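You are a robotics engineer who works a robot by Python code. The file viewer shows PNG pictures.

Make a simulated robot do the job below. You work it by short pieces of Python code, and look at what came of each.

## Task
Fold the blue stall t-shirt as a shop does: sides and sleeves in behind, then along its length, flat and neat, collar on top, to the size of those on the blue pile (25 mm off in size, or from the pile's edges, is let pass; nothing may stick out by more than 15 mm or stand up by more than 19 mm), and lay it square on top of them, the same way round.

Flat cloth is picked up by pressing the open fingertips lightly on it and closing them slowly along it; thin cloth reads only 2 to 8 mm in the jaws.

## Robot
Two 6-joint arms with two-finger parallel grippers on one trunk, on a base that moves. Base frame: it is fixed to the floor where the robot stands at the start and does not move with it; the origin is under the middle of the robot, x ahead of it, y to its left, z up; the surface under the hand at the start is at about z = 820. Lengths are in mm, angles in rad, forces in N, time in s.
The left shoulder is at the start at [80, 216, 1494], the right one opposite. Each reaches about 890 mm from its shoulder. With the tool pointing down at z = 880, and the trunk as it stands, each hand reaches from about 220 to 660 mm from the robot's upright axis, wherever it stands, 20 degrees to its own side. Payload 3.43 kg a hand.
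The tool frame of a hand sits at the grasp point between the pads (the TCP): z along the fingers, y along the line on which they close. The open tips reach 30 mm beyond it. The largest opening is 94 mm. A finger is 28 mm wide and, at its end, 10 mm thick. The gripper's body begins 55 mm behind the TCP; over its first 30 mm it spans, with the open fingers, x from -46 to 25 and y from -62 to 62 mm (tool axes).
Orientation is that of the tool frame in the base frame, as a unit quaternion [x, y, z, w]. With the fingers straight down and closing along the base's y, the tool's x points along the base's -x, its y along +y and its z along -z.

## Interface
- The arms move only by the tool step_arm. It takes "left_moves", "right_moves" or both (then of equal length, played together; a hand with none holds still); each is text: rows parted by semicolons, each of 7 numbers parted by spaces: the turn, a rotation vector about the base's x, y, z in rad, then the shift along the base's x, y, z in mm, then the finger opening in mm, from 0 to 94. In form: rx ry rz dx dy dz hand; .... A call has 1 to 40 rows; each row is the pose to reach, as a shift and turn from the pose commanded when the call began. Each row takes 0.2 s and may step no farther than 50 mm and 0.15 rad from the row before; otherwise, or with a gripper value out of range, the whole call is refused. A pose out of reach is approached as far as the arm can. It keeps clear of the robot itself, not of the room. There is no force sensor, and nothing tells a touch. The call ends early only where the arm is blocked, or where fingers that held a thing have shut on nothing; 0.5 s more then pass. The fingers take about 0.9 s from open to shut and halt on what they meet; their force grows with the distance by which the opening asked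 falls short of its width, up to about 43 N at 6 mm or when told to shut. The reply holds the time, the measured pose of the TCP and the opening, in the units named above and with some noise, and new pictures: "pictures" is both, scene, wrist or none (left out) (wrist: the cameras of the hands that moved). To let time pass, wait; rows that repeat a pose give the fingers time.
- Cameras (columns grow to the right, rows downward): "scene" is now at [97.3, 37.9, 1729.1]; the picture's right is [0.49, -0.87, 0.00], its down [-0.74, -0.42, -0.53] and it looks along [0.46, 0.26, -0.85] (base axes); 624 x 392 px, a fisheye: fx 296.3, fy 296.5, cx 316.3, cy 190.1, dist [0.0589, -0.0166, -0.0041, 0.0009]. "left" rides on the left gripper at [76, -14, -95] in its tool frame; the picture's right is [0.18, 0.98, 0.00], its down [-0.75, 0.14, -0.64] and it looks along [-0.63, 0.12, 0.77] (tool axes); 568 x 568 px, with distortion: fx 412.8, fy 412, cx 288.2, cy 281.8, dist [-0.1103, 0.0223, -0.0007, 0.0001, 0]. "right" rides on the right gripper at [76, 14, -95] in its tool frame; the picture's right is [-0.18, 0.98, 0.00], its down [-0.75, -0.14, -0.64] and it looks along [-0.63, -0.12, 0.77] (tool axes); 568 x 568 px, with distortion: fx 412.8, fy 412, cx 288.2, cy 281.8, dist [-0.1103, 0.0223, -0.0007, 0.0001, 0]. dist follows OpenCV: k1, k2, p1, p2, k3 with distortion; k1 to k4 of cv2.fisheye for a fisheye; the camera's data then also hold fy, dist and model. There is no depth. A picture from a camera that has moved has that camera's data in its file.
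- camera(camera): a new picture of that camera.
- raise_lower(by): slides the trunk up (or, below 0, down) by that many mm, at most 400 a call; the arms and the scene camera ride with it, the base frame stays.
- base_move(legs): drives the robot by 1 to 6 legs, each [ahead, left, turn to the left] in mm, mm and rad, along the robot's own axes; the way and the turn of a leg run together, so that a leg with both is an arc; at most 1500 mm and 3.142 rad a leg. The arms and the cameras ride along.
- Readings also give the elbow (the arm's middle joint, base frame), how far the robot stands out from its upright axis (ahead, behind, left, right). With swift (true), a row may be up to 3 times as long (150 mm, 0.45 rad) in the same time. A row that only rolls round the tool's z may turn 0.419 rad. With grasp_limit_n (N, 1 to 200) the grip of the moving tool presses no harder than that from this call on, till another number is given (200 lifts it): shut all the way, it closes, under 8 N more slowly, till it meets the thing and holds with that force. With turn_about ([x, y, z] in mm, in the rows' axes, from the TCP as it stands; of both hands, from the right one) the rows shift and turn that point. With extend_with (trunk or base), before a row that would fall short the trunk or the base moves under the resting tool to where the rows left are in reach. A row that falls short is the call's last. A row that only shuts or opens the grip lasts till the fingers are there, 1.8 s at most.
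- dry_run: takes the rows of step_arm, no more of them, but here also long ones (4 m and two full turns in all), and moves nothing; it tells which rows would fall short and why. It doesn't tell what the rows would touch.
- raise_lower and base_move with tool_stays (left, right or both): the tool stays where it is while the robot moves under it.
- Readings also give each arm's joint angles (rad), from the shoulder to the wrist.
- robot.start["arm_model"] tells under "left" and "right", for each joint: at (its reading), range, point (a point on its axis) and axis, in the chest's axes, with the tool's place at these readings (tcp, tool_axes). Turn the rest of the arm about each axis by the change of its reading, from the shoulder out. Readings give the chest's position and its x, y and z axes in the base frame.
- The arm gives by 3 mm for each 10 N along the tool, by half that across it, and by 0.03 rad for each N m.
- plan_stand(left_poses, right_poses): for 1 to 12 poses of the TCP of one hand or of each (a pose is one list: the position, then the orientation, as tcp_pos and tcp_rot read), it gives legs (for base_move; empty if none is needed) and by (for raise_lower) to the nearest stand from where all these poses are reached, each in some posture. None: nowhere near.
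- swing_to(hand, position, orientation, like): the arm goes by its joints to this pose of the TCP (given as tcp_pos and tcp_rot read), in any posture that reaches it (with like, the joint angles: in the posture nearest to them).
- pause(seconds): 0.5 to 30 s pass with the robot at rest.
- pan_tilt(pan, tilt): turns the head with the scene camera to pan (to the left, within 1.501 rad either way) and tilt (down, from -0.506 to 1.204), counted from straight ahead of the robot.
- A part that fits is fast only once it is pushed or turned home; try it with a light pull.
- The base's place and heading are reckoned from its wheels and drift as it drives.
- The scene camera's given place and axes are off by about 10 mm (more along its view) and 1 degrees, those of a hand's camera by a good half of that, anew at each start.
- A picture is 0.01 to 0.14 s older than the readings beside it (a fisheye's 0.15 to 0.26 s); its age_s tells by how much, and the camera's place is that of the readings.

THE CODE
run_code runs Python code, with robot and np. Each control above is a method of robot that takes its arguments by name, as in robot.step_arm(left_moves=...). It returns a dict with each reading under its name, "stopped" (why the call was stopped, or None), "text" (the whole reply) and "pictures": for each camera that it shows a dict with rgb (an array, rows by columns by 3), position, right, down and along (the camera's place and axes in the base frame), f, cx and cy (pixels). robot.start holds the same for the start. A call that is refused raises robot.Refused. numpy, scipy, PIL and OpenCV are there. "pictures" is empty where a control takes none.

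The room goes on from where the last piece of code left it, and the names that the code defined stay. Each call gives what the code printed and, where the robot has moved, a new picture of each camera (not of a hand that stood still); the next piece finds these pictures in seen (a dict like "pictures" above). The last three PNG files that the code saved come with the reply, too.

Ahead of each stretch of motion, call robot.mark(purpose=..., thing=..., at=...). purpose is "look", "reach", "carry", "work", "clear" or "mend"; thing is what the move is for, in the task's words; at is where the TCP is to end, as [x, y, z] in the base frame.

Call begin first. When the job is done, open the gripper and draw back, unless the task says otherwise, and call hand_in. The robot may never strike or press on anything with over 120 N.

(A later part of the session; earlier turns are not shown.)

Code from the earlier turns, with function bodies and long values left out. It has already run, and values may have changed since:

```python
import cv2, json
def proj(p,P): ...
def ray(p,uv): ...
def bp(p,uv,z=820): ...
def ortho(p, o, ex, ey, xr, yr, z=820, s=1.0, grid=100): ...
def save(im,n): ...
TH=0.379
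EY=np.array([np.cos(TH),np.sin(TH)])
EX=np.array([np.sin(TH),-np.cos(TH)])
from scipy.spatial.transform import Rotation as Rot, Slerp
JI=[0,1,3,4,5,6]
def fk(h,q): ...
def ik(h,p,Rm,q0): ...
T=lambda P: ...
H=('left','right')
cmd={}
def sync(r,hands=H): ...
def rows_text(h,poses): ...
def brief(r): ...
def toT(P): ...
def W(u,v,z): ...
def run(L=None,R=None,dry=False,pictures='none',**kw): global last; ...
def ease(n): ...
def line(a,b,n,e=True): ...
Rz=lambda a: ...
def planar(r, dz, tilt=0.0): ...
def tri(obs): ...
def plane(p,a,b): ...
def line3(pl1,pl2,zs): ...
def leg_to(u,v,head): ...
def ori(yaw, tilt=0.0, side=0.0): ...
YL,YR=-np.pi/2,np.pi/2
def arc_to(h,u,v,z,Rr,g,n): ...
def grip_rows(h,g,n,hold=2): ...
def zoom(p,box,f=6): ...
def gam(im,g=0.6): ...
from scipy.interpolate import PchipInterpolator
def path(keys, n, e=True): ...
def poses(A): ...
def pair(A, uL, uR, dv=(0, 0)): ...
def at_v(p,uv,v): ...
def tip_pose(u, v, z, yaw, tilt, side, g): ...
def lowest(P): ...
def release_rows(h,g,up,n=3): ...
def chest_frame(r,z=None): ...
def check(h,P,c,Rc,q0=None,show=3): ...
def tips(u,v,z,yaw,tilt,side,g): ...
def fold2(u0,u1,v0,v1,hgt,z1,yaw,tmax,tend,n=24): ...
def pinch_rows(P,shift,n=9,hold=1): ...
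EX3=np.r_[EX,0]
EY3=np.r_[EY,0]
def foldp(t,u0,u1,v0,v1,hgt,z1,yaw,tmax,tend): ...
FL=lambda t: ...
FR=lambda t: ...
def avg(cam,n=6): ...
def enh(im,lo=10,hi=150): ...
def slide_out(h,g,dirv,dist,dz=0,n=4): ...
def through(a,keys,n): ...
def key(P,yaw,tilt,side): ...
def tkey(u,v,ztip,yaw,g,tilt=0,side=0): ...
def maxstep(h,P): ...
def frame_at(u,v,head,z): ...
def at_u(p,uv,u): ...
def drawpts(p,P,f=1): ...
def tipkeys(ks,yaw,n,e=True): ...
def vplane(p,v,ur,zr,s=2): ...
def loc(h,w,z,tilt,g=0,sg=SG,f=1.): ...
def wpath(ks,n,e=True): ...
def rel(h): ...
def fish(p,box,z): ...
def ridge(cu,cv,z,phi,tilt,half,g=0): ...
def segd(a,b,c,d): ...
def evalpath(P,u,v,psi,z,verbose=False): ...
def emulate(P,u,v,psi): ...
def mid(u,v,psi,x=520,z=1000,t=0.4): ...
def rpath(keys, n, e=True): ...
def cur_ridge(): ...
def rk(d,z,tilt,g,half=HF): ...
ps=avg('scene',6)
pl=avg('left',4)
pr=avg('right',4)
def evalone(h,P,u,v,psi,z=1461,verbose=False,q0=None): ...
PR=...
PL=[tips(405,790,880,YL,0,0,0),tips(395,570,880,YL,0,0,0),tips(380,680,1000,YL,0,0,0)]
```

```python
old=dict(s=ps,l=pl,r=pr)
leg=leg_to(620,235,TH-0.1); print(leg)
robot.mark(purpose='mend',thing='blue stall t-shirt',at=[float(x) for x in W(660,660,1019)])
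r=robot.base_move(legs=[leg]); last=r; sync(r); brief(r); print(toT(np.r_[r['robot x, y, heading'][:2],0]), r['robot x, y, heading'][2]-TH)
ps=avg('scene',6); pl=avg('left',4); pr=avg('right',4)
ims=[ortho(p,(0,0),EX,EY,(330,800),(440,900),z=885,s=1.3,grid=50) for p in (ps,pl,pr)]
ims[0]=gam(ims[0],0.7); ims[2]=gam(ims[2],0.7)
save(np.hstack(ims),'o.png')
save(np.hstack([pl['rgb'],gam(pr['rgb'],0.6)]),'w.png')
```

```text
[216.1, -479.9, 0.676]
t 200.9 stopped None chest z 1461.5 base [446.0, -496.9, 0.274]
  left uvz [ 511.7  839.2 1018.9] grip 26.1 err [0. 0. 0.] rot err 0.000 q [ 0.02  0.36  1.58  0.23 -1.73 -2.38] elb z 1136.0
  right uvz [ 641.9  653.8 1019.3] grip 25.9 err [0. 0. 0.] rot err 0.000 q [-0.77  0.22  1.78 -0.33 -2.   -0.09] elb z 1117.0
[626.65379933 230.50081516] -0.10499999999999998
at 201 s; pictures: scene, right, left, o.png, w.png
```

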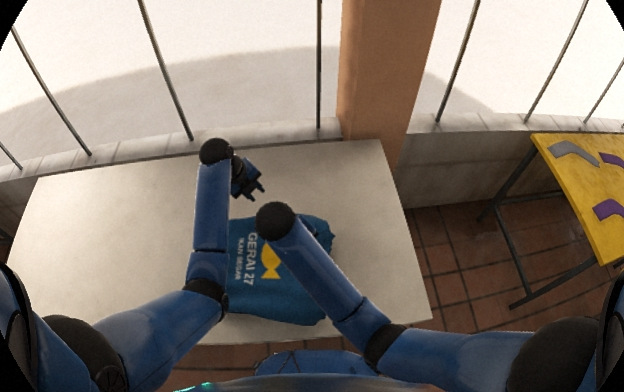

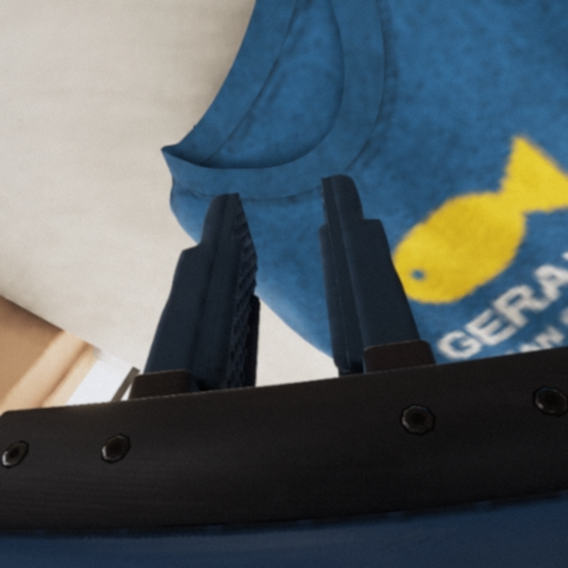

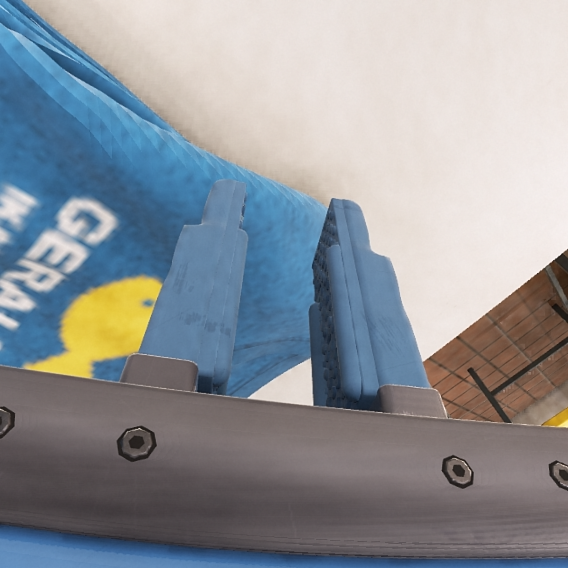

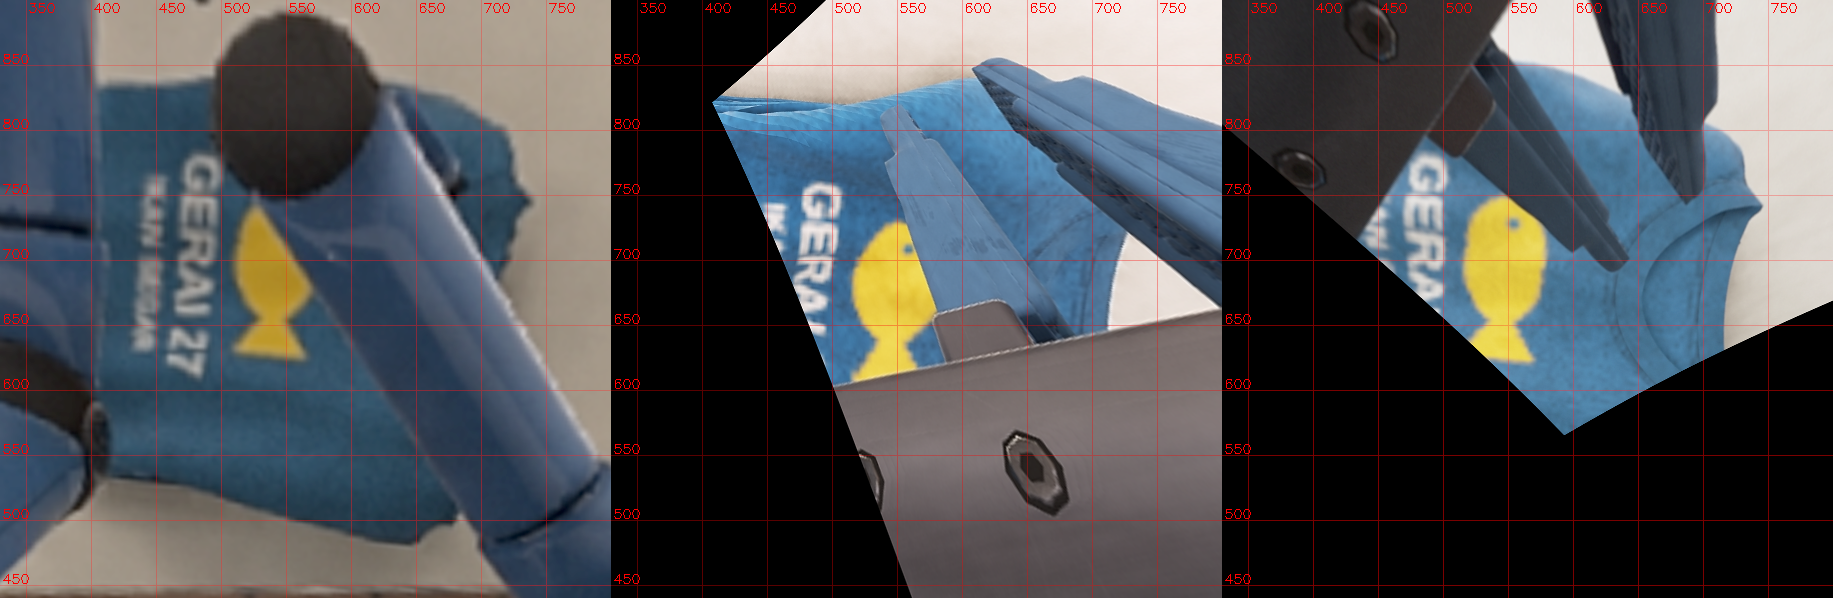

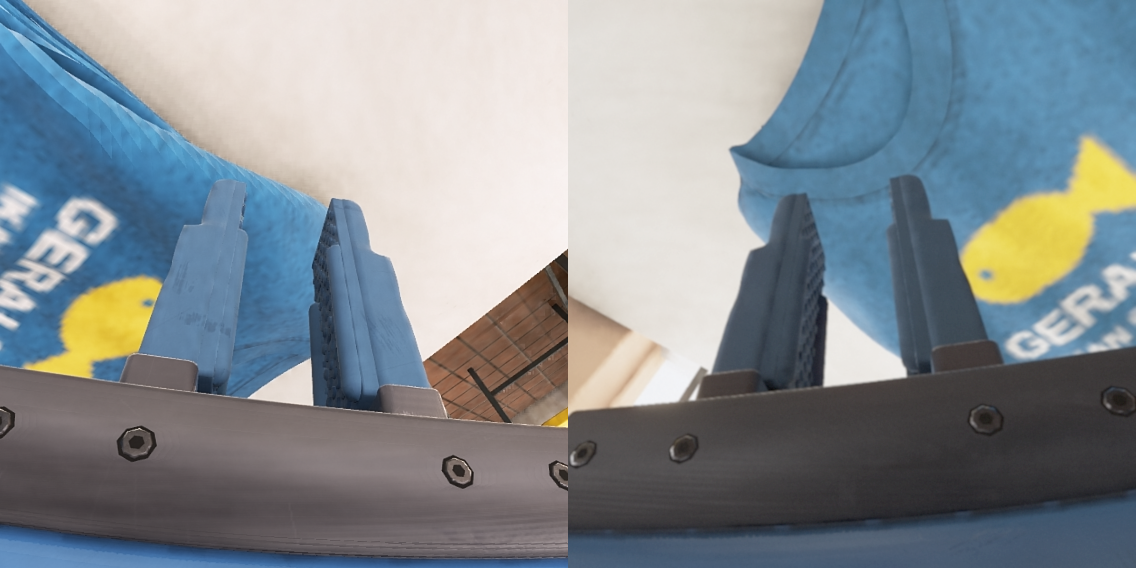

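```python
def stand():
    x,y,h=last['robot x, y, heading']; u,v=toT(np.r_[x,y,0]); return (u,v,h-TH,last['chest position'][2])
def qnow(h): return np.array(last[h+'_joint angles'])[JI]
for tv,sd,tl in ((600,-1.1,0),(600,-1.2,0.15),(620,-1.2,0.1),(640,-1.15,0)):
    T=tips(840,tv,935,0,tl,sd,60); print(tv,sd,tl,evalone('right',[T],*stand(),verbose=True))
```

```text
[ 0.46  0.05  1.44  1.   -2.01 -0.35] 7 elbow [ 879.  334. 1102.] wrist [1046.  600. 1039.]
600 -1.1 0 {'err': 6.82, 'q5': -0.0, 'q5min': 2.01, 'elb': 273.08, 'q3min': 1.44, 'q3max': 1.44, 'q4': 1.0, 'q6': 0.35}
[ 0.5   0.05  1.37  1.08 -2.01 -0.53] 3 elbow [ 882.  334. 1102.] wrist [1057.  587. 1018.]
600 -1.2 0.15 {'err': 2.82, 'q5': -0.0, 'q5min': 2.01, 'elb': 275.21, 'q3min': 1.37, 'q3max': 1.37, 'q4': 1.08, 'q6': 0.53}
[ 0.47  0.11  1.3   1.08 -2.   -0.47] 0 elbow [ 892.  353. 1106.] wrist [1059.  612. 1020.]
620 -1.2 0.1 {'err': 0.0, 'q5': 0.01, 'q5min': 2.0, 'elb': 292.25, 'q3min': 1.3, 'q3max': 1.3, 'q4': 1.08, 'q6': 0.47}
[ 0.42  0.17  1.26  1.04 -1.98 -0.37] 0 elbow [ 899.  372. 1111.] wrist [1055.  640. 1031.]
640 -1.15 0 {'err': 0.0, 'q5': 0.03, 'q5min': 1.98, 'elb': 307.14, 'q3min': 1.26, 'q3max': 1.26, 'q4': 1.04, 'q6': 0.37}
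at 201 s; pictures: none, as the robot has not moved
```

```python
def slerp_path(h,keys,n,e=True):
    # smooth path through poses (pos,Rot,grip) from the commanded pose
    from scipy.spatial.transform import RotationSpline
    K=[cmd[h]]+list(keys); d=[np.linalg.norm(a[0]-b[0])+300*(a[1]*b[1].inv()).magnitude()+1e-3 for a,b in zip(K,K[1:])]
    s=np.r_[0,np.cumsum(d)]/sum(d); t=ease(n) if e else np.arange(1,n+1)/n
    f=PchipInterpolator(s,np.array([np.r_[k[0],k[2]] for k in K]),axis=0)
    R0=K[len(K)//2][1]; g=PchipInterpolator(s,np.array([(k[1]*R0.inv()).as_rotvec() for k in K]),axis=0)
    return [(f(x)[:3],Rot.from_rotvec(g(x))*R0,float(np.clip(f(x)[3],0,94))) for x in t]
T=tips(822,665,932,np.pi/2,0,-1.08,30)
print(evalone('right',[T],*stand(),verbose=True))
cam=T[0]+T[1].apply([76,14,-95]); print(toT(cam),cam[2])
M=tips(790,690,975,1.1,0.1,-0.5,28)
PRr=slerp_path('right',[M,T],16); print(maxstep('right',PRr))
TL=tips(330,800,975,YL,0,0.15,26)
PLl=slerp_path('left',[TL],16); print(maxstep('left',PLl))
print(evalone('right',PRr,*stand(),q0=qnow('right')),evalone('left',PLl,*stand(),q0=qnow('left')))
d=run(PLl,PRr,dry=True)
```

```text
[ 0.34  0.19  1.27  1.   -1.9  -1.89] 0 elbow [ 895.  383. 1113.] wrist [1029.  665. 1043.]
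{'err': 0.0, 'q5': 0.1, 'q5min': 1.9, 'elb': 309.19, 'q3min': 1.27, 'q3max': 1.27, 'q4': 1.0, 'q6': 1.89}
[968.06568154 651.        ] 923.8872521984614
(np.float64(21.7), 0.123)
(np.float64(15.3), 0.079)
{'err': 0.0, 'q5': 0.03, 'q5min': 1.86, 'elb': 217.07, 'q3min': 1.27, 'q3max': 1.91, 'q4': 1.0, 'q6': 1.89} {'err': 0.0, 'q5': 0.07, 'q5min': 1.74, 'elb': 326.71, 'q3min': 1.51, 'q3max': 1.59, 'q4': 0.23, 'q6': 2.35}
every row is in reach
at 201 s; pictures: scene
```

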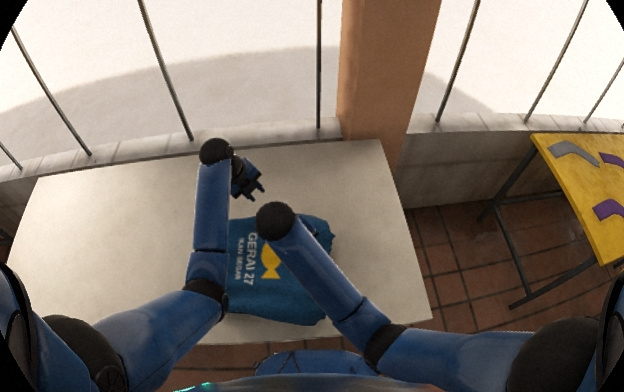

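```python
robot.mark(purpose='look',thing='blue stall t-shirt',at=[float(x) for x in T[0]])
r=run(PLl,PRr)
ps=avg('scene',6); pl=avg('left',4); pr=avg('right',6); v1=dict(s=ps,l=pl,r=pr)
im=np.rot90(pr['rgb'],2)
save(gam(cv2.resize(np.ascontiguousarray(im),None,fx=2.2,fy=2.2,interpolation=cv2.INTER_CUBIC),0.55),'r.png')
save(gam(ortho(ps,(0,0),EX,EY,(330,800),(440,900),z=885,s=2,grid=50),0.7),'o.png')
```

```text
t 204.6 stopped None chest z 1461.5 base [446.4, -497.4, 0.274]
  left uvz [ 327.3  800.5 1004.5] grip 26.1 err [ 1.1 -1.5 -0.2] rot err 0.006 q [ 0.37  0.39  1.51  0.15 -1.94 -1.79] elb z 1141.0
  right uvz [850.9 665.7 946.3] grip 29.0 err [ 1.6 -2.   0.2] rot err 0.006 q [ 0.34  0.19  1.28  1.   -1.9  -1.88] elb z 1113.0
at 205 s; pictures: scene, right, left, r.png, o.png
```

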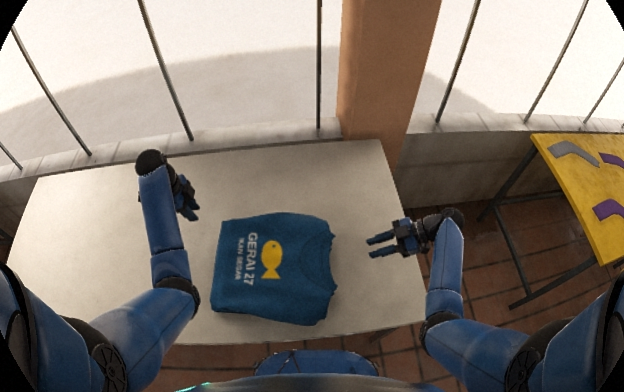

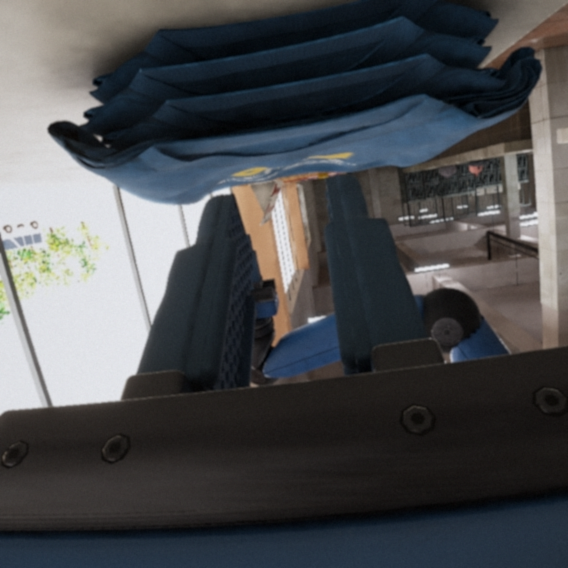

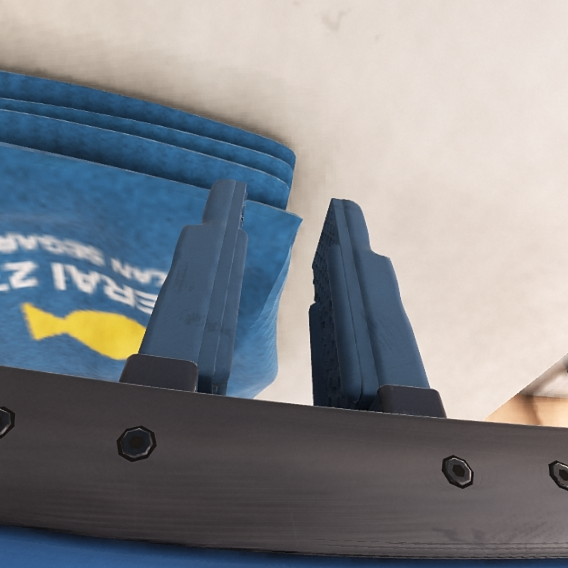

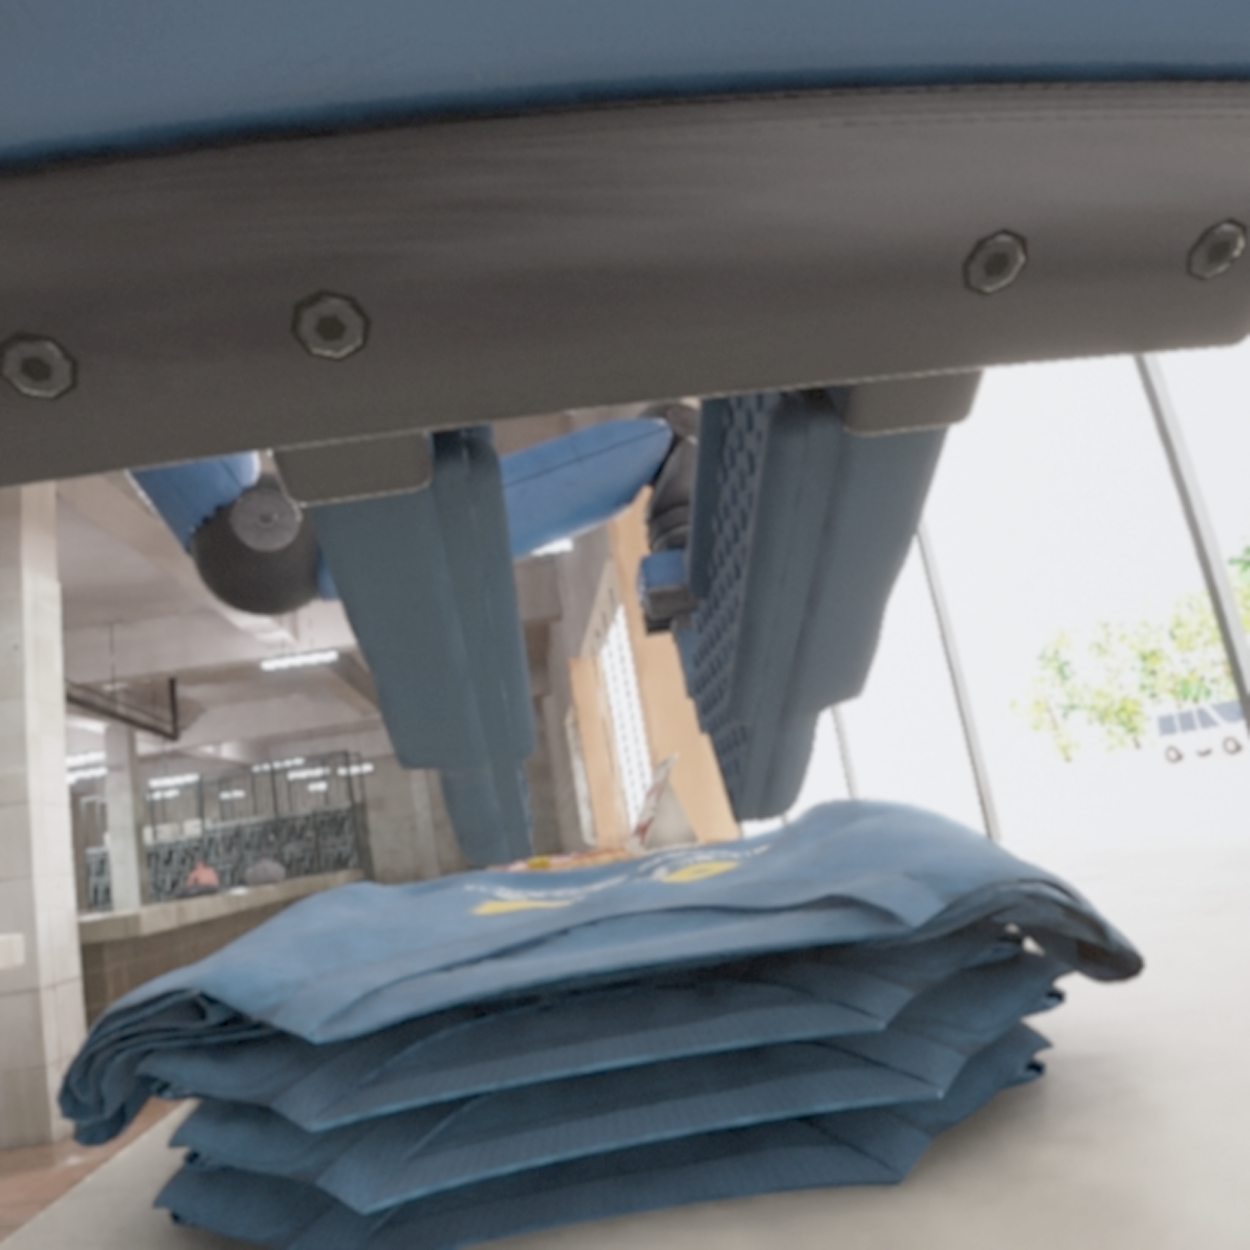

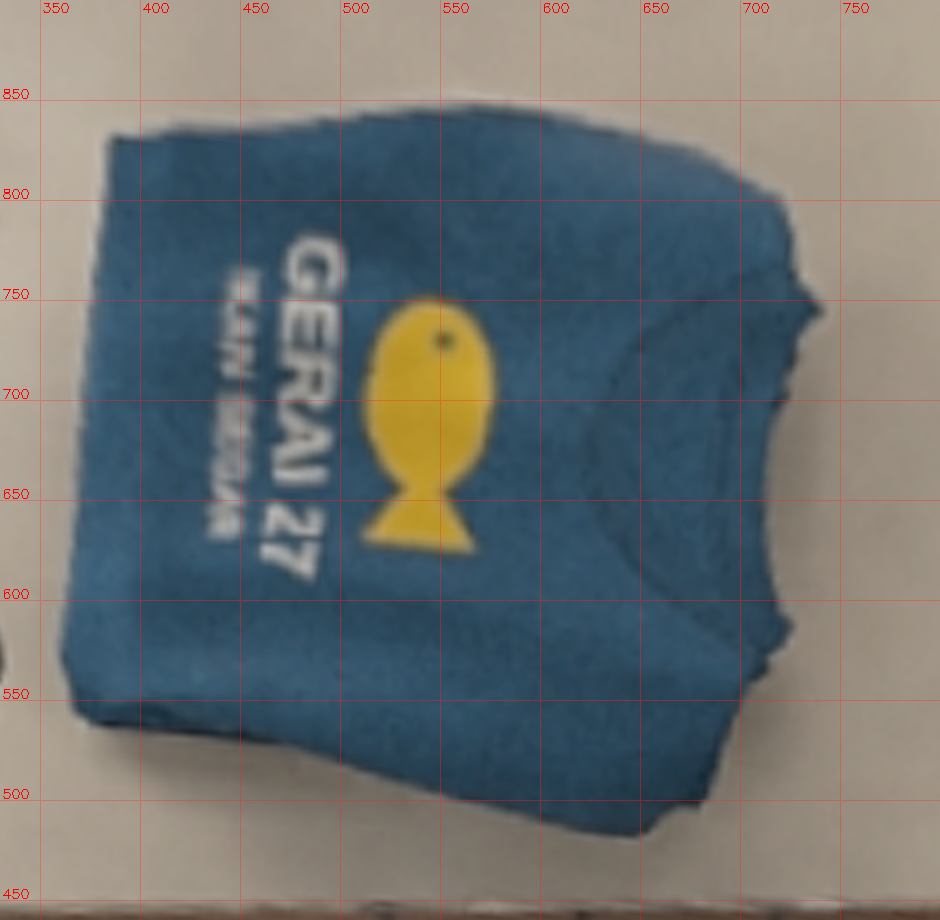

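```python
def vplane(p,u,vr,zr,s=4,grid=20):
    vs=np.arange(vr[0],vr[1],1/s); zs=np.arange(zr[1],zr[0],-1/s); V,Z=np.meshgrid(vs,zs)
    P=u*EX3+V[...,None]*EY3+Z[...,None]*np.array([0,0,1.])
    uv=proj(p,P).astype(np.float32); im=cv2.remap(p['rgb'],uv[...,0],uv[...,1],cv2.INTER_CUBIC)
    return im
def addgrid(im,xr,zr,s,grid):
    im=np.ascontiguousarray(im); ov=im.copy()
    for g in np.arange(np.ceil(xr[0]/grid)*grid,xr[1],grid):
        c=int(round((g-xr[0])*s)); cv2.line(ov,(c,0),(c,im.shape[0]),(255,0,0),1)
        for I in (im,ov): cv2.putText(I,str(int(g)),(c+2,12),0,0.45,(255,0,0),1)
    for g in np.arange(np.ceil(zr[0]/grid)*grid,zr[1],grid):
        r_=int(round((zr[1]-g)*s)); cv2.line(ov,(0,r_),(im.shape[1],r_),(255,0,0),1)
        for I in (im,ov): cv2.putText(I,str(int(g)),(2,r_-2),0,0.45,(255,0,0),1)
    return cv2.addWeighted(im,0.8,ov,0.2,0)
def avgf(cam,n=12):
    ps_=[robot.camera(camera=cam)['pictures'][cam] for _ in range(n)]
    p=dict(ps_[-1]); p['rgb']=np.mean([q['rgb'].astype(np.float32) for q in ps_],0).astype(np.float32); return p
def tone(im,lo=3,hi=110,g=0.6,sh=1.0):
    a=im.astype(np.float32); a=a+sh*(a-cv2.GaussianBlur(a,(0,0),5)); return (255*np.clip((a-lo)/(hi-lo),0,1)**g).astype(np.uint8)
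prf=avgf('right',16); v1['rf']=prf
save(addgrid(tone(vplane(prf,695,(470,870),(810,940),4.5)),(470,870),(810,940),4.5,20),'a.png')
save(addgrid(tone(vplane(prf,685,(470,620),(825,915),10),hi=90,sh=1.5),(470,620),(825,915),10,10),'b.png')
save(addgrid(tone(vplane(prf,705,(720,870),(835,925),10),hi=90,sh=1.5),(720,870),(835,925),10,10),'c.png')
```

```text
at 205 s; pictures: a.png, b.png, c.png
```

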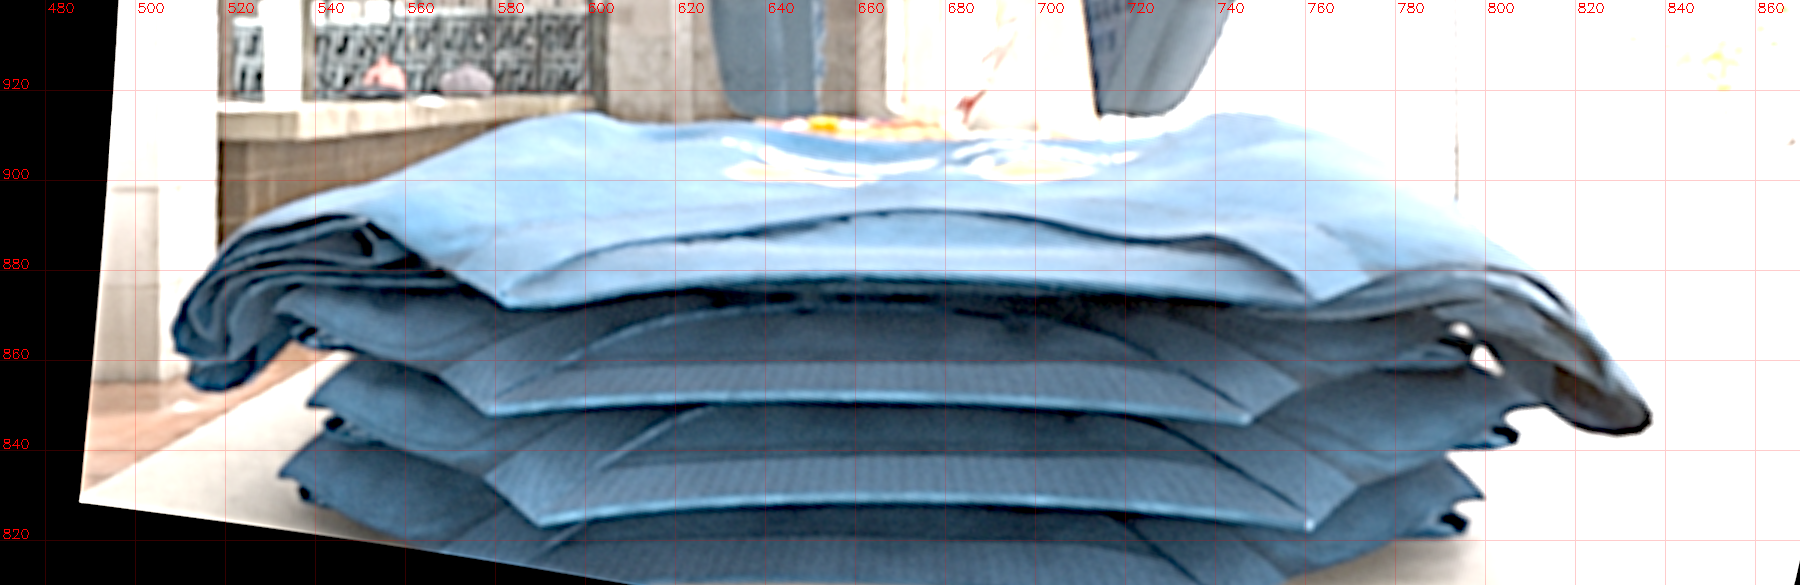

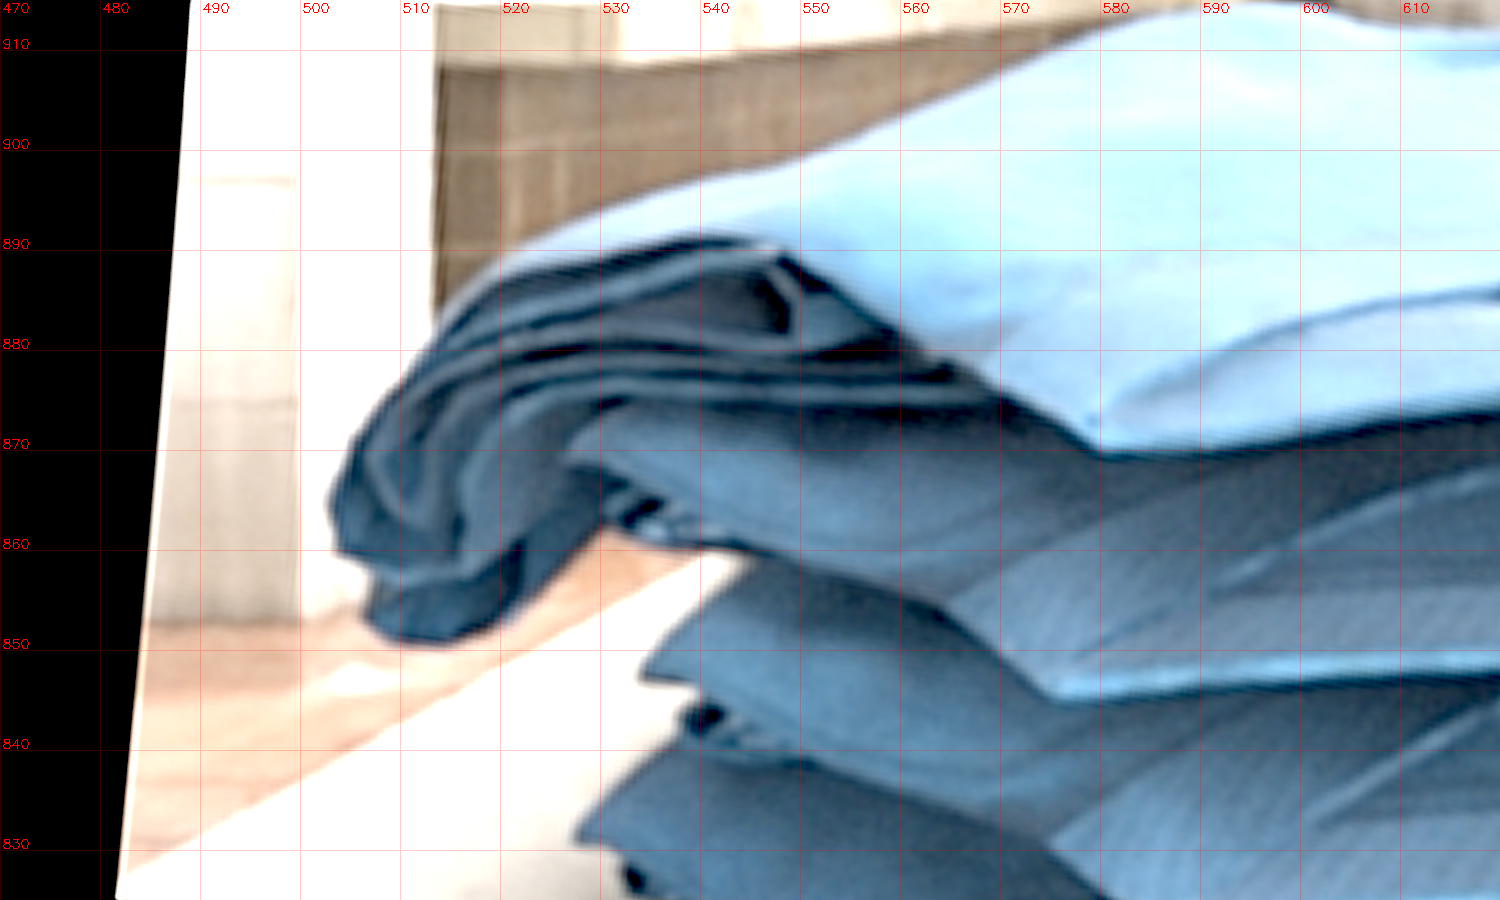

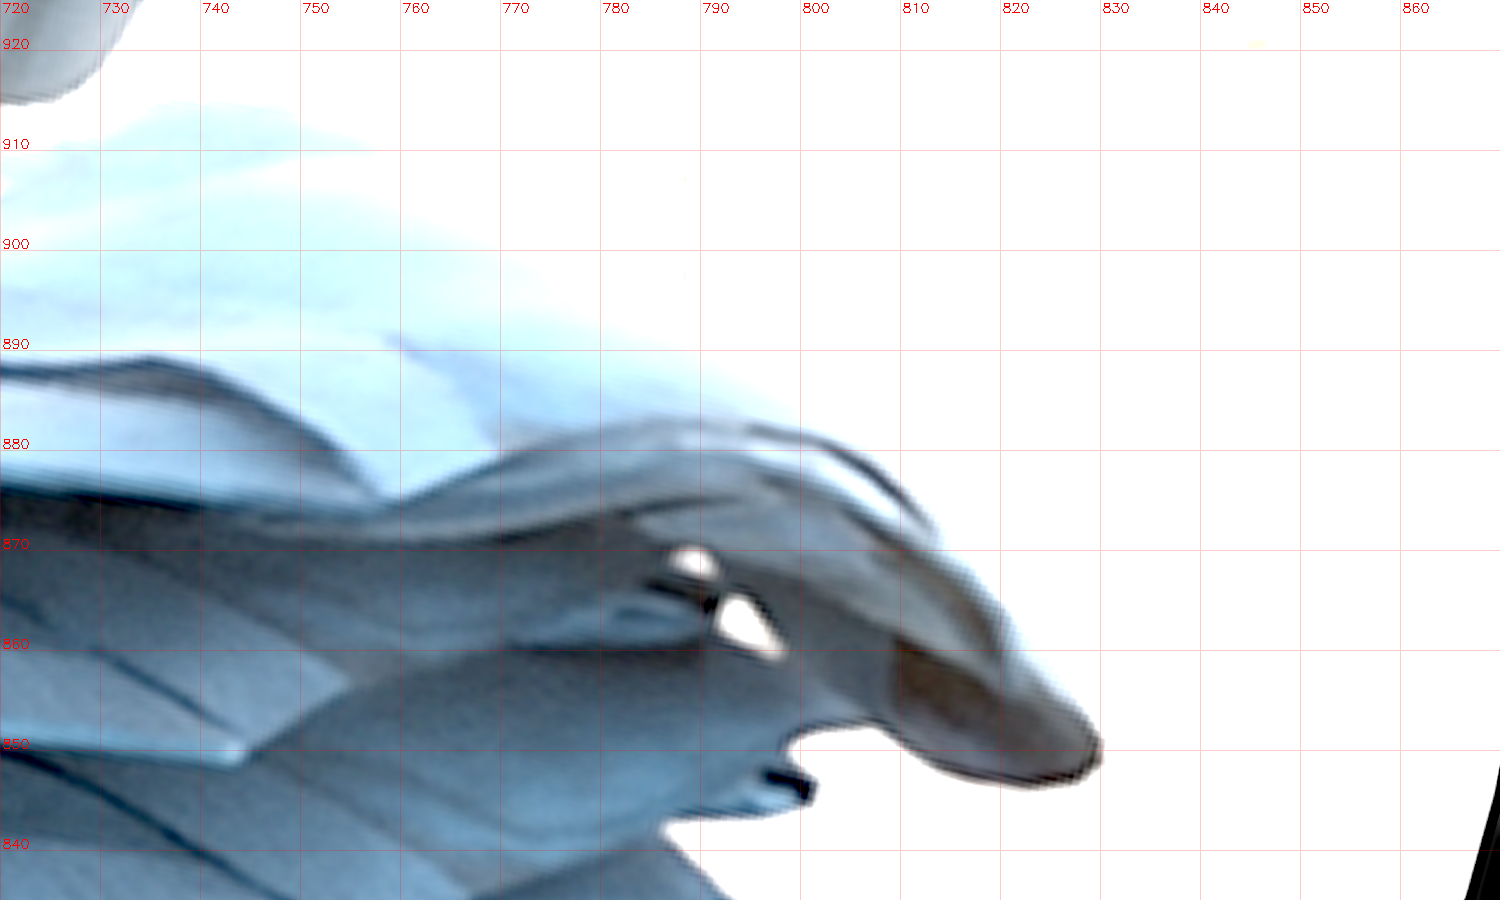

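```python
def on_v(p,u,v,z): return proj(p,W(u,v,z))
prx=v1['r']
# collar tips: low view (points read on the u=695 plane) and scene view (read on the z=885 plane)
for name,a,b in (('far tip',(695,760.5,873),(741,744,885)),('near tip',(695,583,871.5),(725,587,885)),('hem near',(685,503.5,862),(680,498,885)),('hem far',(705,813,872),(720,802,885))):
    X,e=tri([(prx,on_v(prx,*a)),(v1['s'],on_v(v1['s'],*b))]); print(name,np.round(toT(X),1),X[2].round(1),e)
print(stand())
q0=np.array([0,0.2,1.4,0,-1.7,0.])
for st in (stand(),(627,230,-0.105,1505),(700,235,-0.1,1505),(700,235,-0.3,1505),(720,225,0.0,1505)):
    for sd in (-0.45,-0.6,-0.8):
        for tl in (0,0.3):
            w=evalone('left',[tips(715,745,876,0,tl,sd,40)],*st,q0=q0); print(np.round(st,2),sd,tl,w['err'],w['q5'],w['q3min'],w['elb'])
```

```text
far tip [741.  743.9] 882.1 [1.5, 1.5]
near tip [725.7 590. ] 877.1 [0.6, 0.6]
hem near [681.4 502.1] 861.3 [0.5, 0.5]
hem far [720.2 805.5] 875.7 [1.7, 1.7]
(np.float64(627.2663135199022), np.float64(230.68743338801917), -0.10499999999999998, 1461.5)
[ 6.2727e+02  2.3069e+02 -1.0000e-01  1.4615e+03] -0.45 0 0.0 0.52 0.31 315.3
[ 6.2727e+02  2.3069e+02 -1.0000e-01  1.4615e+03] -0.45 0.3 0.0 0.45 0.82 252.8
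[ 6.2727e+02  2.3069e+02 -1.0000e-01  1.4615e+03] -0.6 0 22.31 0.48 0.23 312.6
[ 6.2727e+02  2.3069e+02 -1.0000e-01  1.4615e+03] -0.6 0.3 0.26 0.57 0.23 290.87
[ 6.2727e+02  2.3069e+02 -1.0000e-01  1.4615e+03] -0.8 0 54.18 0.38 0.23 302.08
[ 6.2727e+02  2.3069e+02 -1.0000e-01  1.4615e+03] -0.8 0.3 36.69 0.45 0.23 284.32
[ 6.270e+02  2.300e+02 -1.000e-01  1.505e+03] -0.45 0 20.6 0.65 0.23 313.22
[ 6.270e+02  2.300e+02 -1.000e-01  1.505e+03] -0.45 0.3 0.0 0.67 0.44 273.51
[ 6.270e+02  2.300e+02 -1.000e-01  1.505e+03] -0.6 0 43.5 0.57 0.23 305.28
[ 6.270e+02  2.300e+02 -1.000e-01  1.505e+03] -0.6 0.3 22.73 0.66 0.23 283.67
[ 6.270e+02  2.300e+02 -1.000e-01  1.505e+03] -0.8 0 75.58 0.46 0.23 295.31
[ 6.270e+02  2.300e+02 -1.000e-01  1.505e+03] -0.8 0.3 59.08 0.53 0.23 277.65
[ 7.000e+02  2.350e+02 -1.000e-01  1.505e+03] -0.45 0 0.0 0.47 0.65 290.43
[ 7.000e+02  2.350e+02 -1.000e-01  1.505e+03] -0.45 0.3 0.0 0.53 0.96 243.83
[ 7.000e+02  2.350e+02 -1.000e-01  1.505e+03] -0.6 0 8.75 0.57 0.23 315.2
[ 7.000e+02  2.350e+02 -1.000e-01  1.505e+03] -0.6 0.3 0.0 0.52 0.65 259.75
[ 7.000e+02  2.350e+02 -1.000e-01  1.505e+03] -0.8 0 39.94 0.47 0.23 303.75
[ 7.000e+02  2.350e+02 -1.000e-01  1.505e+03] -0.8 0.3 22.6 0.54 0.23 284.94
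[ 7.000e+02  2.350e+02 -3.000e-01  1.505e+03] -0.45 0 0.0 0.34 0.99 283.03
[ 7.000e+02  2.350e+02 -3.000e-01  1.505e+03] -0.45 0.3 0.0 0.45 1.19 246.75
[ 7.000e+02  2.350e+02 -3.000e-01  1.505e+03] -0.6 0 0.0 0.34 0.75 297.13
[ 7.000e+02  2.350e+02 -3.000e-01  1.505e+03] -0.6 0.3 0.0 0.4 0.98 256.89
[ 7.000e+02  2.350e+02 -3.000e-01  1.505e+03] -0.8 0 11.81 0.44 0.23 332.07
[ 7.000e+02  2.350e+02 -3.000e-01  1.505e+03] -0.8 0.3 0.0 0.42 0.46 292.48
[ 720.  225.    0. 1505.] -0.45 0 0.0 0.63 0.34 308.95
[ 720.  225.    0. 1505.] -0.45 0.3 0.0 0.59 0.85 246.63
[ 720.  225.    0. 1505.] -0.6 0 19.94 0.6 0.23 307.82
[ 720.  225.    0. 1505.] -0.6 0.3 0.0 0.62 0.45 269.22
[ 720.  225.    0. 1505.] -0.8 0 50.06 0.5 0.23 295.86
[ 720.  225.    0. 1505.] -0.8 0.3 31.33 0.58 0.23 277.96
at 205 s; pictures: none, as the robot has not moved
```

```python
def evalboth(PL,PR,u,v,psi,z,q0=None,verbose=0):
    c,Rc=frame_at(u,v,TH+psi,z); q={h:qnow(h) for h in H} if q0 is None else dict(q0); w=dict(err=0,clear=1e3,q5=9,q5min=9,elb=1e3,q3min=9,q3max=0,q4=0,q6=0,dq=0)
    for i,D in enumerate(zip(PL,PR)):
        S_={}; es=[]
        for h,P in zip(H,D):
            qo=q[h]; q[h],e=ik(h,Rc.T@(P[0]-c),Rc.T@P[1].as_matrix(),qo); t,_,pts=fk(h,q[h]); es.append(round(e)); S_[h]=[(pts[1],pts[2]),(pts[2],pts[4]),(pts[4],pts[4]+(t-pts[4])*0.7)]; a=q[h]
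            w['err']=max(w['err'],e); w['q5']=min(w['q5'],2.007-abs(a[4])); w['q5min']=min(w['q5min'],abs(a[4])); w['elb']=min(w['elb'],np.hypot(*pts[2][:2])); w['q3min']=min(w['q3min'],a[2]); w['q3max']=max(w['q3max'],a[2]); w['q4']=max(w['q4'],abs(a[3])); w['q6']=max(w['q6'],abs(a[5]))
            if i: w['dq']=max(w['dq'],np.abs(a-qo).max())
        cl=min(segd(*a,*b) for a in S_['left'] for b in S_['right']); w['clear']=min(w['clear'],cl)
        if verbose and (i%verbose==0 or i==len(PL)-1): print(i,q['left'].round(2),q['right'].round(2),es,round(cl))
    return {k:round(float(x),2) for k,x in w.items()},q
print(H)
for yl,yr in ((0,0),(-np.pi,np.pi)):
    KL=[tips(740,750,915,yl,0,-0.8,36),tips(716,750,870,yl,0,-0.8,36),tips(620,765,1040,yl,0,-0.35,0),tips(430,790,1150,yl,0.5,0.2,0),tips(240,800,1140,yl,0.5,0.6,0),tips(240,800,1140,yl,0.5,0.6,0),tips(130,820,1100,yl,0.7,0.8,0),tips(130,880,1380,yl,1.3,0.7,0)]
    KR=[tips(1080,640,1000,yr/2+0.8,0,-0.2,36)]*2+[tips(1080,640,1000,yr/2+0.8,0,-0.2,36),tips(950,720,980,yr/4*3+0.4,0,-0.6,36),tips(760,795,900,yr,0,-0.9,36),tips(700,795,872,yr,0,-0.9,36),tips(740,820,1100,yr,0.7,-0.8,0),tips(760,880,1380,yr,1.3,-0.7,0)]
    for z in (1461,1390):
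        print(yl,z,evalboth(KL,KR,*stand()[:3],z,verbose=1)[0])
```

```text
('left', 'right')
0 [-0.76  0.93  0.23 -0.49 -1.69  0.92] [ 0.56  0.28  1.68  0.18 -2.01 -1.38] [52, 32] 245
1 [-0.73  0.86  0.23 -0.5  -1.61  0.93] [ 0.56  0.28  1.68  0.18 -2.01 -1.38] [60, 32] 267
2 [-0.46  0.51  1.4  -0.35 -2.01  0.42] [ 0.56  0.28  1.68  0.18 -2.01 -1.38] [41, 32] 396
3 [ 0.21  0.26  2.24  0.28 -2.    0.02] [ 0.39  0.39  1.39  0.59 -2.01 -0.7 ] [0, 6] 431
4 [ 0.8   0.49  1.67  0.88 -2.01 -0.39] [ 0.08  0.56  0.72  0.88 -1.53 -0.34] [11, 0] 431
5 [ 0.8   0.49  1.67  0.88 -2.01 -0.39] [-0.04  0.6   0.55  0.93 -1.36 -0.38] [11, 0] 431
6 [ 0.98  0.77  0.92  1.01 -1.9  -0.94] [ 0.03  0.26  1.76  0.89 -1.49 -0.26] [0, 0] 431
7 [ 0.97  0.89  1.33  1.42 -1.71 -0.75] [ 0.04  0.57  2.02  0.85 -1.41 -0.24] [0, 0] 431
0 1461 {'err': 59.53, 'clear': 245.5, 'q5': -0.0, 'q5min': 1.36, 'elb': 293.33, 'q3min': 0.23, 'q3max': 2.24, 'q4': 1.42, 'q6': 1.38, 'dq': 1.21}
0 [-0.76  1.01  0.23 -0.51 -1.82  0.87] [ 0.55  0.29  1.78  0.21 -2.01 -1.35] [24, 82] 232
1 [-0.73  0.95  0.23 -0.51 -1.74  0.89] [ 0.55  0.29  1.78  0.21 -2.01 -1.35] [28, 82] 250
2 [-0.46  0.56  1.44 -0.39 -2.01  0.37] [ 0.55  0.29  1.78  0.21 -2.01 -1.35] [89, 82] 396
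3 [ 0.22  0.32  2.29  0.31 -2.01  0.06] [ 0.37  0.4   1.5   0.65 -2.01 -0.59] [43, 52] 431
4 [ 0.79  0.55  1.74  0.96 -2.01 -0.26] [ 0.08  0.48  1.09  0.89 -1.71 -0.12] [42, 0] 431
5 [ 0.79  0.55  1.74  0.96 -2.01 -0.26] [-0.04  0.47  1.02  0.9  -1.57 -0.11] [42, 0] 431
6 [ 0.98  0.79  1.09  1.08 -2.   -0.75] [ 0.03  0.34  1.88  0.88 -1.62 -0.1 ] [0, 0] 431
7 [ 0.97  1.02  1.33  1.43 -1.73 -0.63] [ 0.04  0.74  2.02  0.84 -1.52 -0.11] [0, 0] 431
0 1390 {'err': 88.86, 'clear': 232.29, 'q5': -0.0, 'q5min': 1.52, 'elb': 303.91, 'q3min': 0.23, 'q3max': 2.29, 'q4': 1.43, 'q6': 1.35, 'dq': 1.21}
0 [-0.76  0.93  0.23 -0.49 -1.69 -2.23] [ 0.56  0.28  1.68  0.18 -2.01 -2.95] [52, 32] 245
1 [-0.73  0.86  0.23 -0.5  -1.61 -2.22] [ 0.56  0.28  1.68  0.18 -2.01 -2.95] [60, 32] 267
2 [-0.46  0.51  1.4  -0.35 -2.01 -2.72] [ 0.56  0.28  1.68  0.18 -2.01 -2.95] [41, 32] 396
3 [ 0.18  0.26  2.25  0.27 -2.01 -3.  ] [ 0.38  0.38  1.41  0.59 -2.01 -3.  ] [31, 13] 431
4 [ 0.73  0.45  1.91  0.94 -2.01 -3.  ] [ 0.    0.36  1.23  0.8  -1.61 -3.  ] [122, 88] 431
5 [ 0.73  0.45  1.91  0.94 -2.01 -3.  ] [-0.12  0.36  1.14  0.79 -1.46 -3.  ] [122, 83] 431
6 [ 0.92  0.54  1.71  1.16 -2.01 -3.  ] [-0.07  0.26  1.94  0.71 -1.55 -3.  ] [218, 86] 431
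7 [ 0.94  0.82  1.9   1.29 -1.77 -3.  ] [-0.02  0.62  2.16  0.69 -1.56 -3.  ] [182, 83] 431
-3.141592653589793 1461 {'err': 217.94, 'clear': 245.43, 'q5': -0.0, 'q5min': 1.46, 'elb': 292.92, 'q3min': 0.23, 'q3max': 2.25, 'q4': 1.29, 'q6': 3.0, 'dq': 1.17}
0 [-0.76  1.01  0.23 -0.51 -1.82 -2.27] [ 0.55  0.29  1.78  0.21 -2.01 -2.92] [24, 82] 232
1 [-0.73  0.95  0.23 -0.51 -1.74 -2.26] [ 0.55  0.29  1.78  0.21 -2.01 -2.92] [28, 82] 250
2 [-0.46  0.56  1.44 -0.39 -2.01 -2.77] [ 0.55  0.29  1.78  0.21 -2.01 -2.92] [89, 82] 396
3 [ 0.2   0.33  2.29  0.31 -2.01 -3.  ] [ 0.37  0.4   1.5   0.65 -2.01 -2.95] [48, 52] 431
4 [ 0.76  0.53  1.92  1.02 -2.01 -3.  ] [ 0.04  0.4   1.32  0.86 -1.74 -3.  ] [99, 53] 431
5 [ 0.76  0.53  1.92  1.02 -2.01 -3.  ] [-0.08  0.38  1.25  0.84 -1.6  -3.  ] [99, 49] 431
6 [ 0.94  0.61  1.71  1.24 -2.01 -3.  ] [-0.02  0.36  1.99  0.8  -1.68 -3.  ] [182, 54] 431
7 [ 0.95  0.94  1.83  1.34 -1.77 -3.  ] [ 0.01  0.77  2.12  0.76 -1.63 -3.  ] [156, 57] 431
-3.141592653589793 1390 {'err': 182.31, 'clear': 232.2, 'q5': -0.0, 'q5min': 1.6, 'elb': 303.84, 'q3min': 0.23, 'q3max': 2.29, 'q4': 1.34, 'q6': 3.0, 'dq': 1.21}
at 205 s; pictures: none, as the robot has not moved
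```

```python
def tp(u,v,z,az,lean,g,roll=0.,tilt=0.):
    # lean<0: fingers toward -u; az: turn about the vertical; roll: about the tool axis; tilt: about u (fingers toward +v)
    R=Rot.from_rotvec(EX3*tilt)*Rz(az)*ori(roll,0,lean); return (W(u,v,z)-R.apply([0,0,30]),R,g)
KL=[tp(735,725,915,-0.5,-0.75,36),tp(722,738,870,-0.5,-0.75,36),tp(640,765,1020,-0.2,-0.35,0,tilt=0.5),tp(450,800,1120,0,0.1,0,tilt=0.75),tp(260,820,1110,0,0.45,0,tilt=0.8),tp(260,820,1110,0,0.45,0,tilt=0.8),tp(150,850,1130,0,0.65,0,tilt=0.9),tp(150,900,1380,0,0.6,0,tilt=1.3)]
KR=[tp(1000,660,900,0,-0.3,36,0.3)]*3+[tp(900,740,920,0,-0.6,36,0.1),tp(760,795,900,0,-0.9,36),tp(700,795,872,0,-0.9,36),tp(760,850,1130,0,-0.75,0,tilt=0.8),tp(780,900,1380,0,-0.6,0,tilt=1.3)]
for z in (1461,1430):
    print(z,evalboth(KL,KR,*stand()[:3],z,verbose=1)[0])
```

```text
0 [-0.86  0.67  0.65 -0.66 -1.69  0.51] [ 0.43  0.21  1.5   0.27 -1.86 -0.77] [0, 0] 165
1 [-0.82  0.81  0.23 -0.67 -1.43  0.66] [ 0.43  0.21  1.5   0.27 -1.86 -0.77] [6, 0] 180
2 [-0.66  0.25  1.72 -0.65 -1.75  0.46] [ 0.43  0.21  1.5   0.27 -1.86 -0.77] [0, 0] 308
3 [ 0.09  0.04  2.29  0.09 -1.57  0.01] [ 0.28  0.38  1.23  0.57 -1.82 -0.4 ] [0, 0] 431
4 [ 0.77  0.28  1.84  0.84 -1.69 -0.56] [ 0.08  0.56  0.72  0.88 -1.53 -0.34] [0, 0] 431
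5 [ 0.77  0.28  1.84  0.84 -1.69 -0.56] [-0.04  0.6   0.55  0.93 -1.36 -0.38] [0, 0] 431
6 [ 0.94  0.62  1.25  1.08 -1.75 -0.88] [ 0.05  0.32  1.76  0.86 -1.46 -0.3 ] [0, 0] 431
7 [ 0.92  0.84  1.47  1.31 -1.62 -0.67] [ 0.04  0.59  2.    0.76 -1.39 -0.22] [0, 0] 431
1461 {'err': 6.48, 'clear': 164.87, 'q5': 0.14, 'q5min': 1.36, 'elb': 226.48, 'q3min': 0.23, 'q3max': 2.29, 'q4': 1.31, 'q6': 0.88, 'dq': 1.49}
0 [-0.86  0.62  0.84 -0.68 -1.8   0.42] [ 0.43  0.22  1.59  0.28 -1.95 -0.75] [0, 0] 163
1 [-0.83  0.69  0.57 -0.67 -1.62  0.52] [ 0.43  0.22  1.59  0.28 -1.95 -0.75] [0, 0] 173
2 [-0.66  0.27  1.78 -0.66 -1.82  0.4 ] [ 0.43  0.22  1.59  0.28 -1.95 -0.75] [0, 0] 313
3 [ 0.09  0.1   2.33  0.09 -1.68  0.02] [ 0.28  0.38  1.33  0.59 -1.9  -0.34] [0, 0] 431
4 [ 0.77  0.32  1.89  0.85 -1.75 -0.49] [ 0.08  0.51  0.91  0.88 -1.62 -0.23] [0, 0] 431
5 [ 0.77  0.32  1.89  0.85 -1.75 -0.49] [-0.04  0.51  0.81  0.9  -1.47 -0.24] [0, 0] 431
6 [ 0.94  0.64  1.31  1.1  -1.79 -0.8 ] [ 0.05  0.35  1.81  0.86 -1.51 -0.23] [0, 0] 431
7 [ 0.92  0.89  1.47  1.32 -1.63 -0.62] [ 0.04  0.66  2.    0.75 -1.44 -0.17] [0, 0] 431
1430 {'err': 0.0, 'clear': 162.92, 'q5': 0.05, 'q5min': 1.44, 'elb': 228.92, 'q3min': 0.57, 'q3max': 2.33, 'q4': 1.32, 'q6': 0.8, 'dq': 1.21}
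at 205 s; pictures: none, as the robot has not moved
```

```python
def grasp_pose(A,R,g,back=0.,fixed=+1):
    # A: (u,v,z) of the inner tip edge of the upper finger; returns TCP pose for opening g
    y=R.apply([0,1,0]); b=-y if y[2]>0 else y   # toward the lower finger
    return (W(*A)+fixed*b*g/2-R.apply([0,0,30+back]),R,g)
RL=tp(0,0,0,-0.55,-0.72,0)[1]; AL=(720,747,881)
pre=grasp_pose(AL,RL,36,55); g0=grasp_pose(AL,RL,36)
PLl=slerp_path('left',[tp(560,770,985,-0.3,-0.15,30,roll=-0.7,tilt=0.25),tp(735,730,965,-0.5,-0.6,36,roll=-0.08),pre],20)
park=tp(1005,665,895,0,-0.3,36,0.3)
PRr=slerp_path('right',[park],12); PRr+= [park]*8
print(maxstep('left',PLl),maxstep('right',PRr))
print(evalboth(PLl+[g0],PRr+[park],*stand(),verbose=3)[0])
print([round(lowest(p)) for p in PLl] if 'lowest' in globals() else '')
d=run(PLl+[g0],PRr+[park],dry=True)
```

```text
(np.float64(34.5), 0.098) (np.float64(17.8), 0.156)
0 [ 0.34  0.36  1.55  0.15 -1.92 -1.72] [ 0.35  0.18  1.3   0.98 -1.89 -1.83] [0, 0] 431
3 [ 0.21  0.26  1.71  0.12 -1.87 -1.45] [ 0.41  0.15  1.42  0.83 -1.85 -1.55] [0, 0] 431
6 [-0.02  0.18  1.83 -0.02 -1.79 -1.08] [ 0.44  0.15  1.5   0.6  -1.83 -1.2 ] [0, 0] 431
9 [-0.33  0.18  1.81 -0.26 -1.77 -0.63] [ 0.44  0.2   1.49  0.37 -1.83 -0.9 ] [0, 0] 419
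12 [-0.61  0.34  1.54 -0.46 -1.85 -0.17] [ 0.43  0.23  1.46  0.27 -1.84 -0.78] [0, 0] 316
15 [-0.78  0.53  1.15 -0.55 -1.86  0.18] [ 0.43  0.23  1.46  0.27 -1.84 -0.78] [0, 0] 214
18 [-0.87  0.67  0.72 -0.62 -1.7   0.43] [ 0.43  0.23  1.46  0.27 -1.84 -0.78] [0, 0] 154
20 [-0.83  0.82  0.23 -0.67 -1.4   0.62] [ 0.43  0.23  1.46  0.27 -1.84 -0.78] [4, 0] 184
{'err': 4.47, 'clear': 145.43, 'q5': 0.08, 'q5min': 1.4, 'elb': 241.31, 'q3min': 0.23, 'q3max': 1.84, 'q4': 0.98, 'q6': 1.83, 'dq': 0.27}
[974, 975, 976, 977, 977, 977, 977, 977, 976, 976, 975, 972, 968, 963, 958, 952, 945, 928, 908, 891]
left hand would fall short: row 21 (row 21: the arm is stretched; short by 10.0 mm and 0.0 rad; the last pose is in reach with the trunk moved by -100.0 mm; with extend_with the robot looks for a place from which the rows are in reach)
at 205 s; pictures: scene
```

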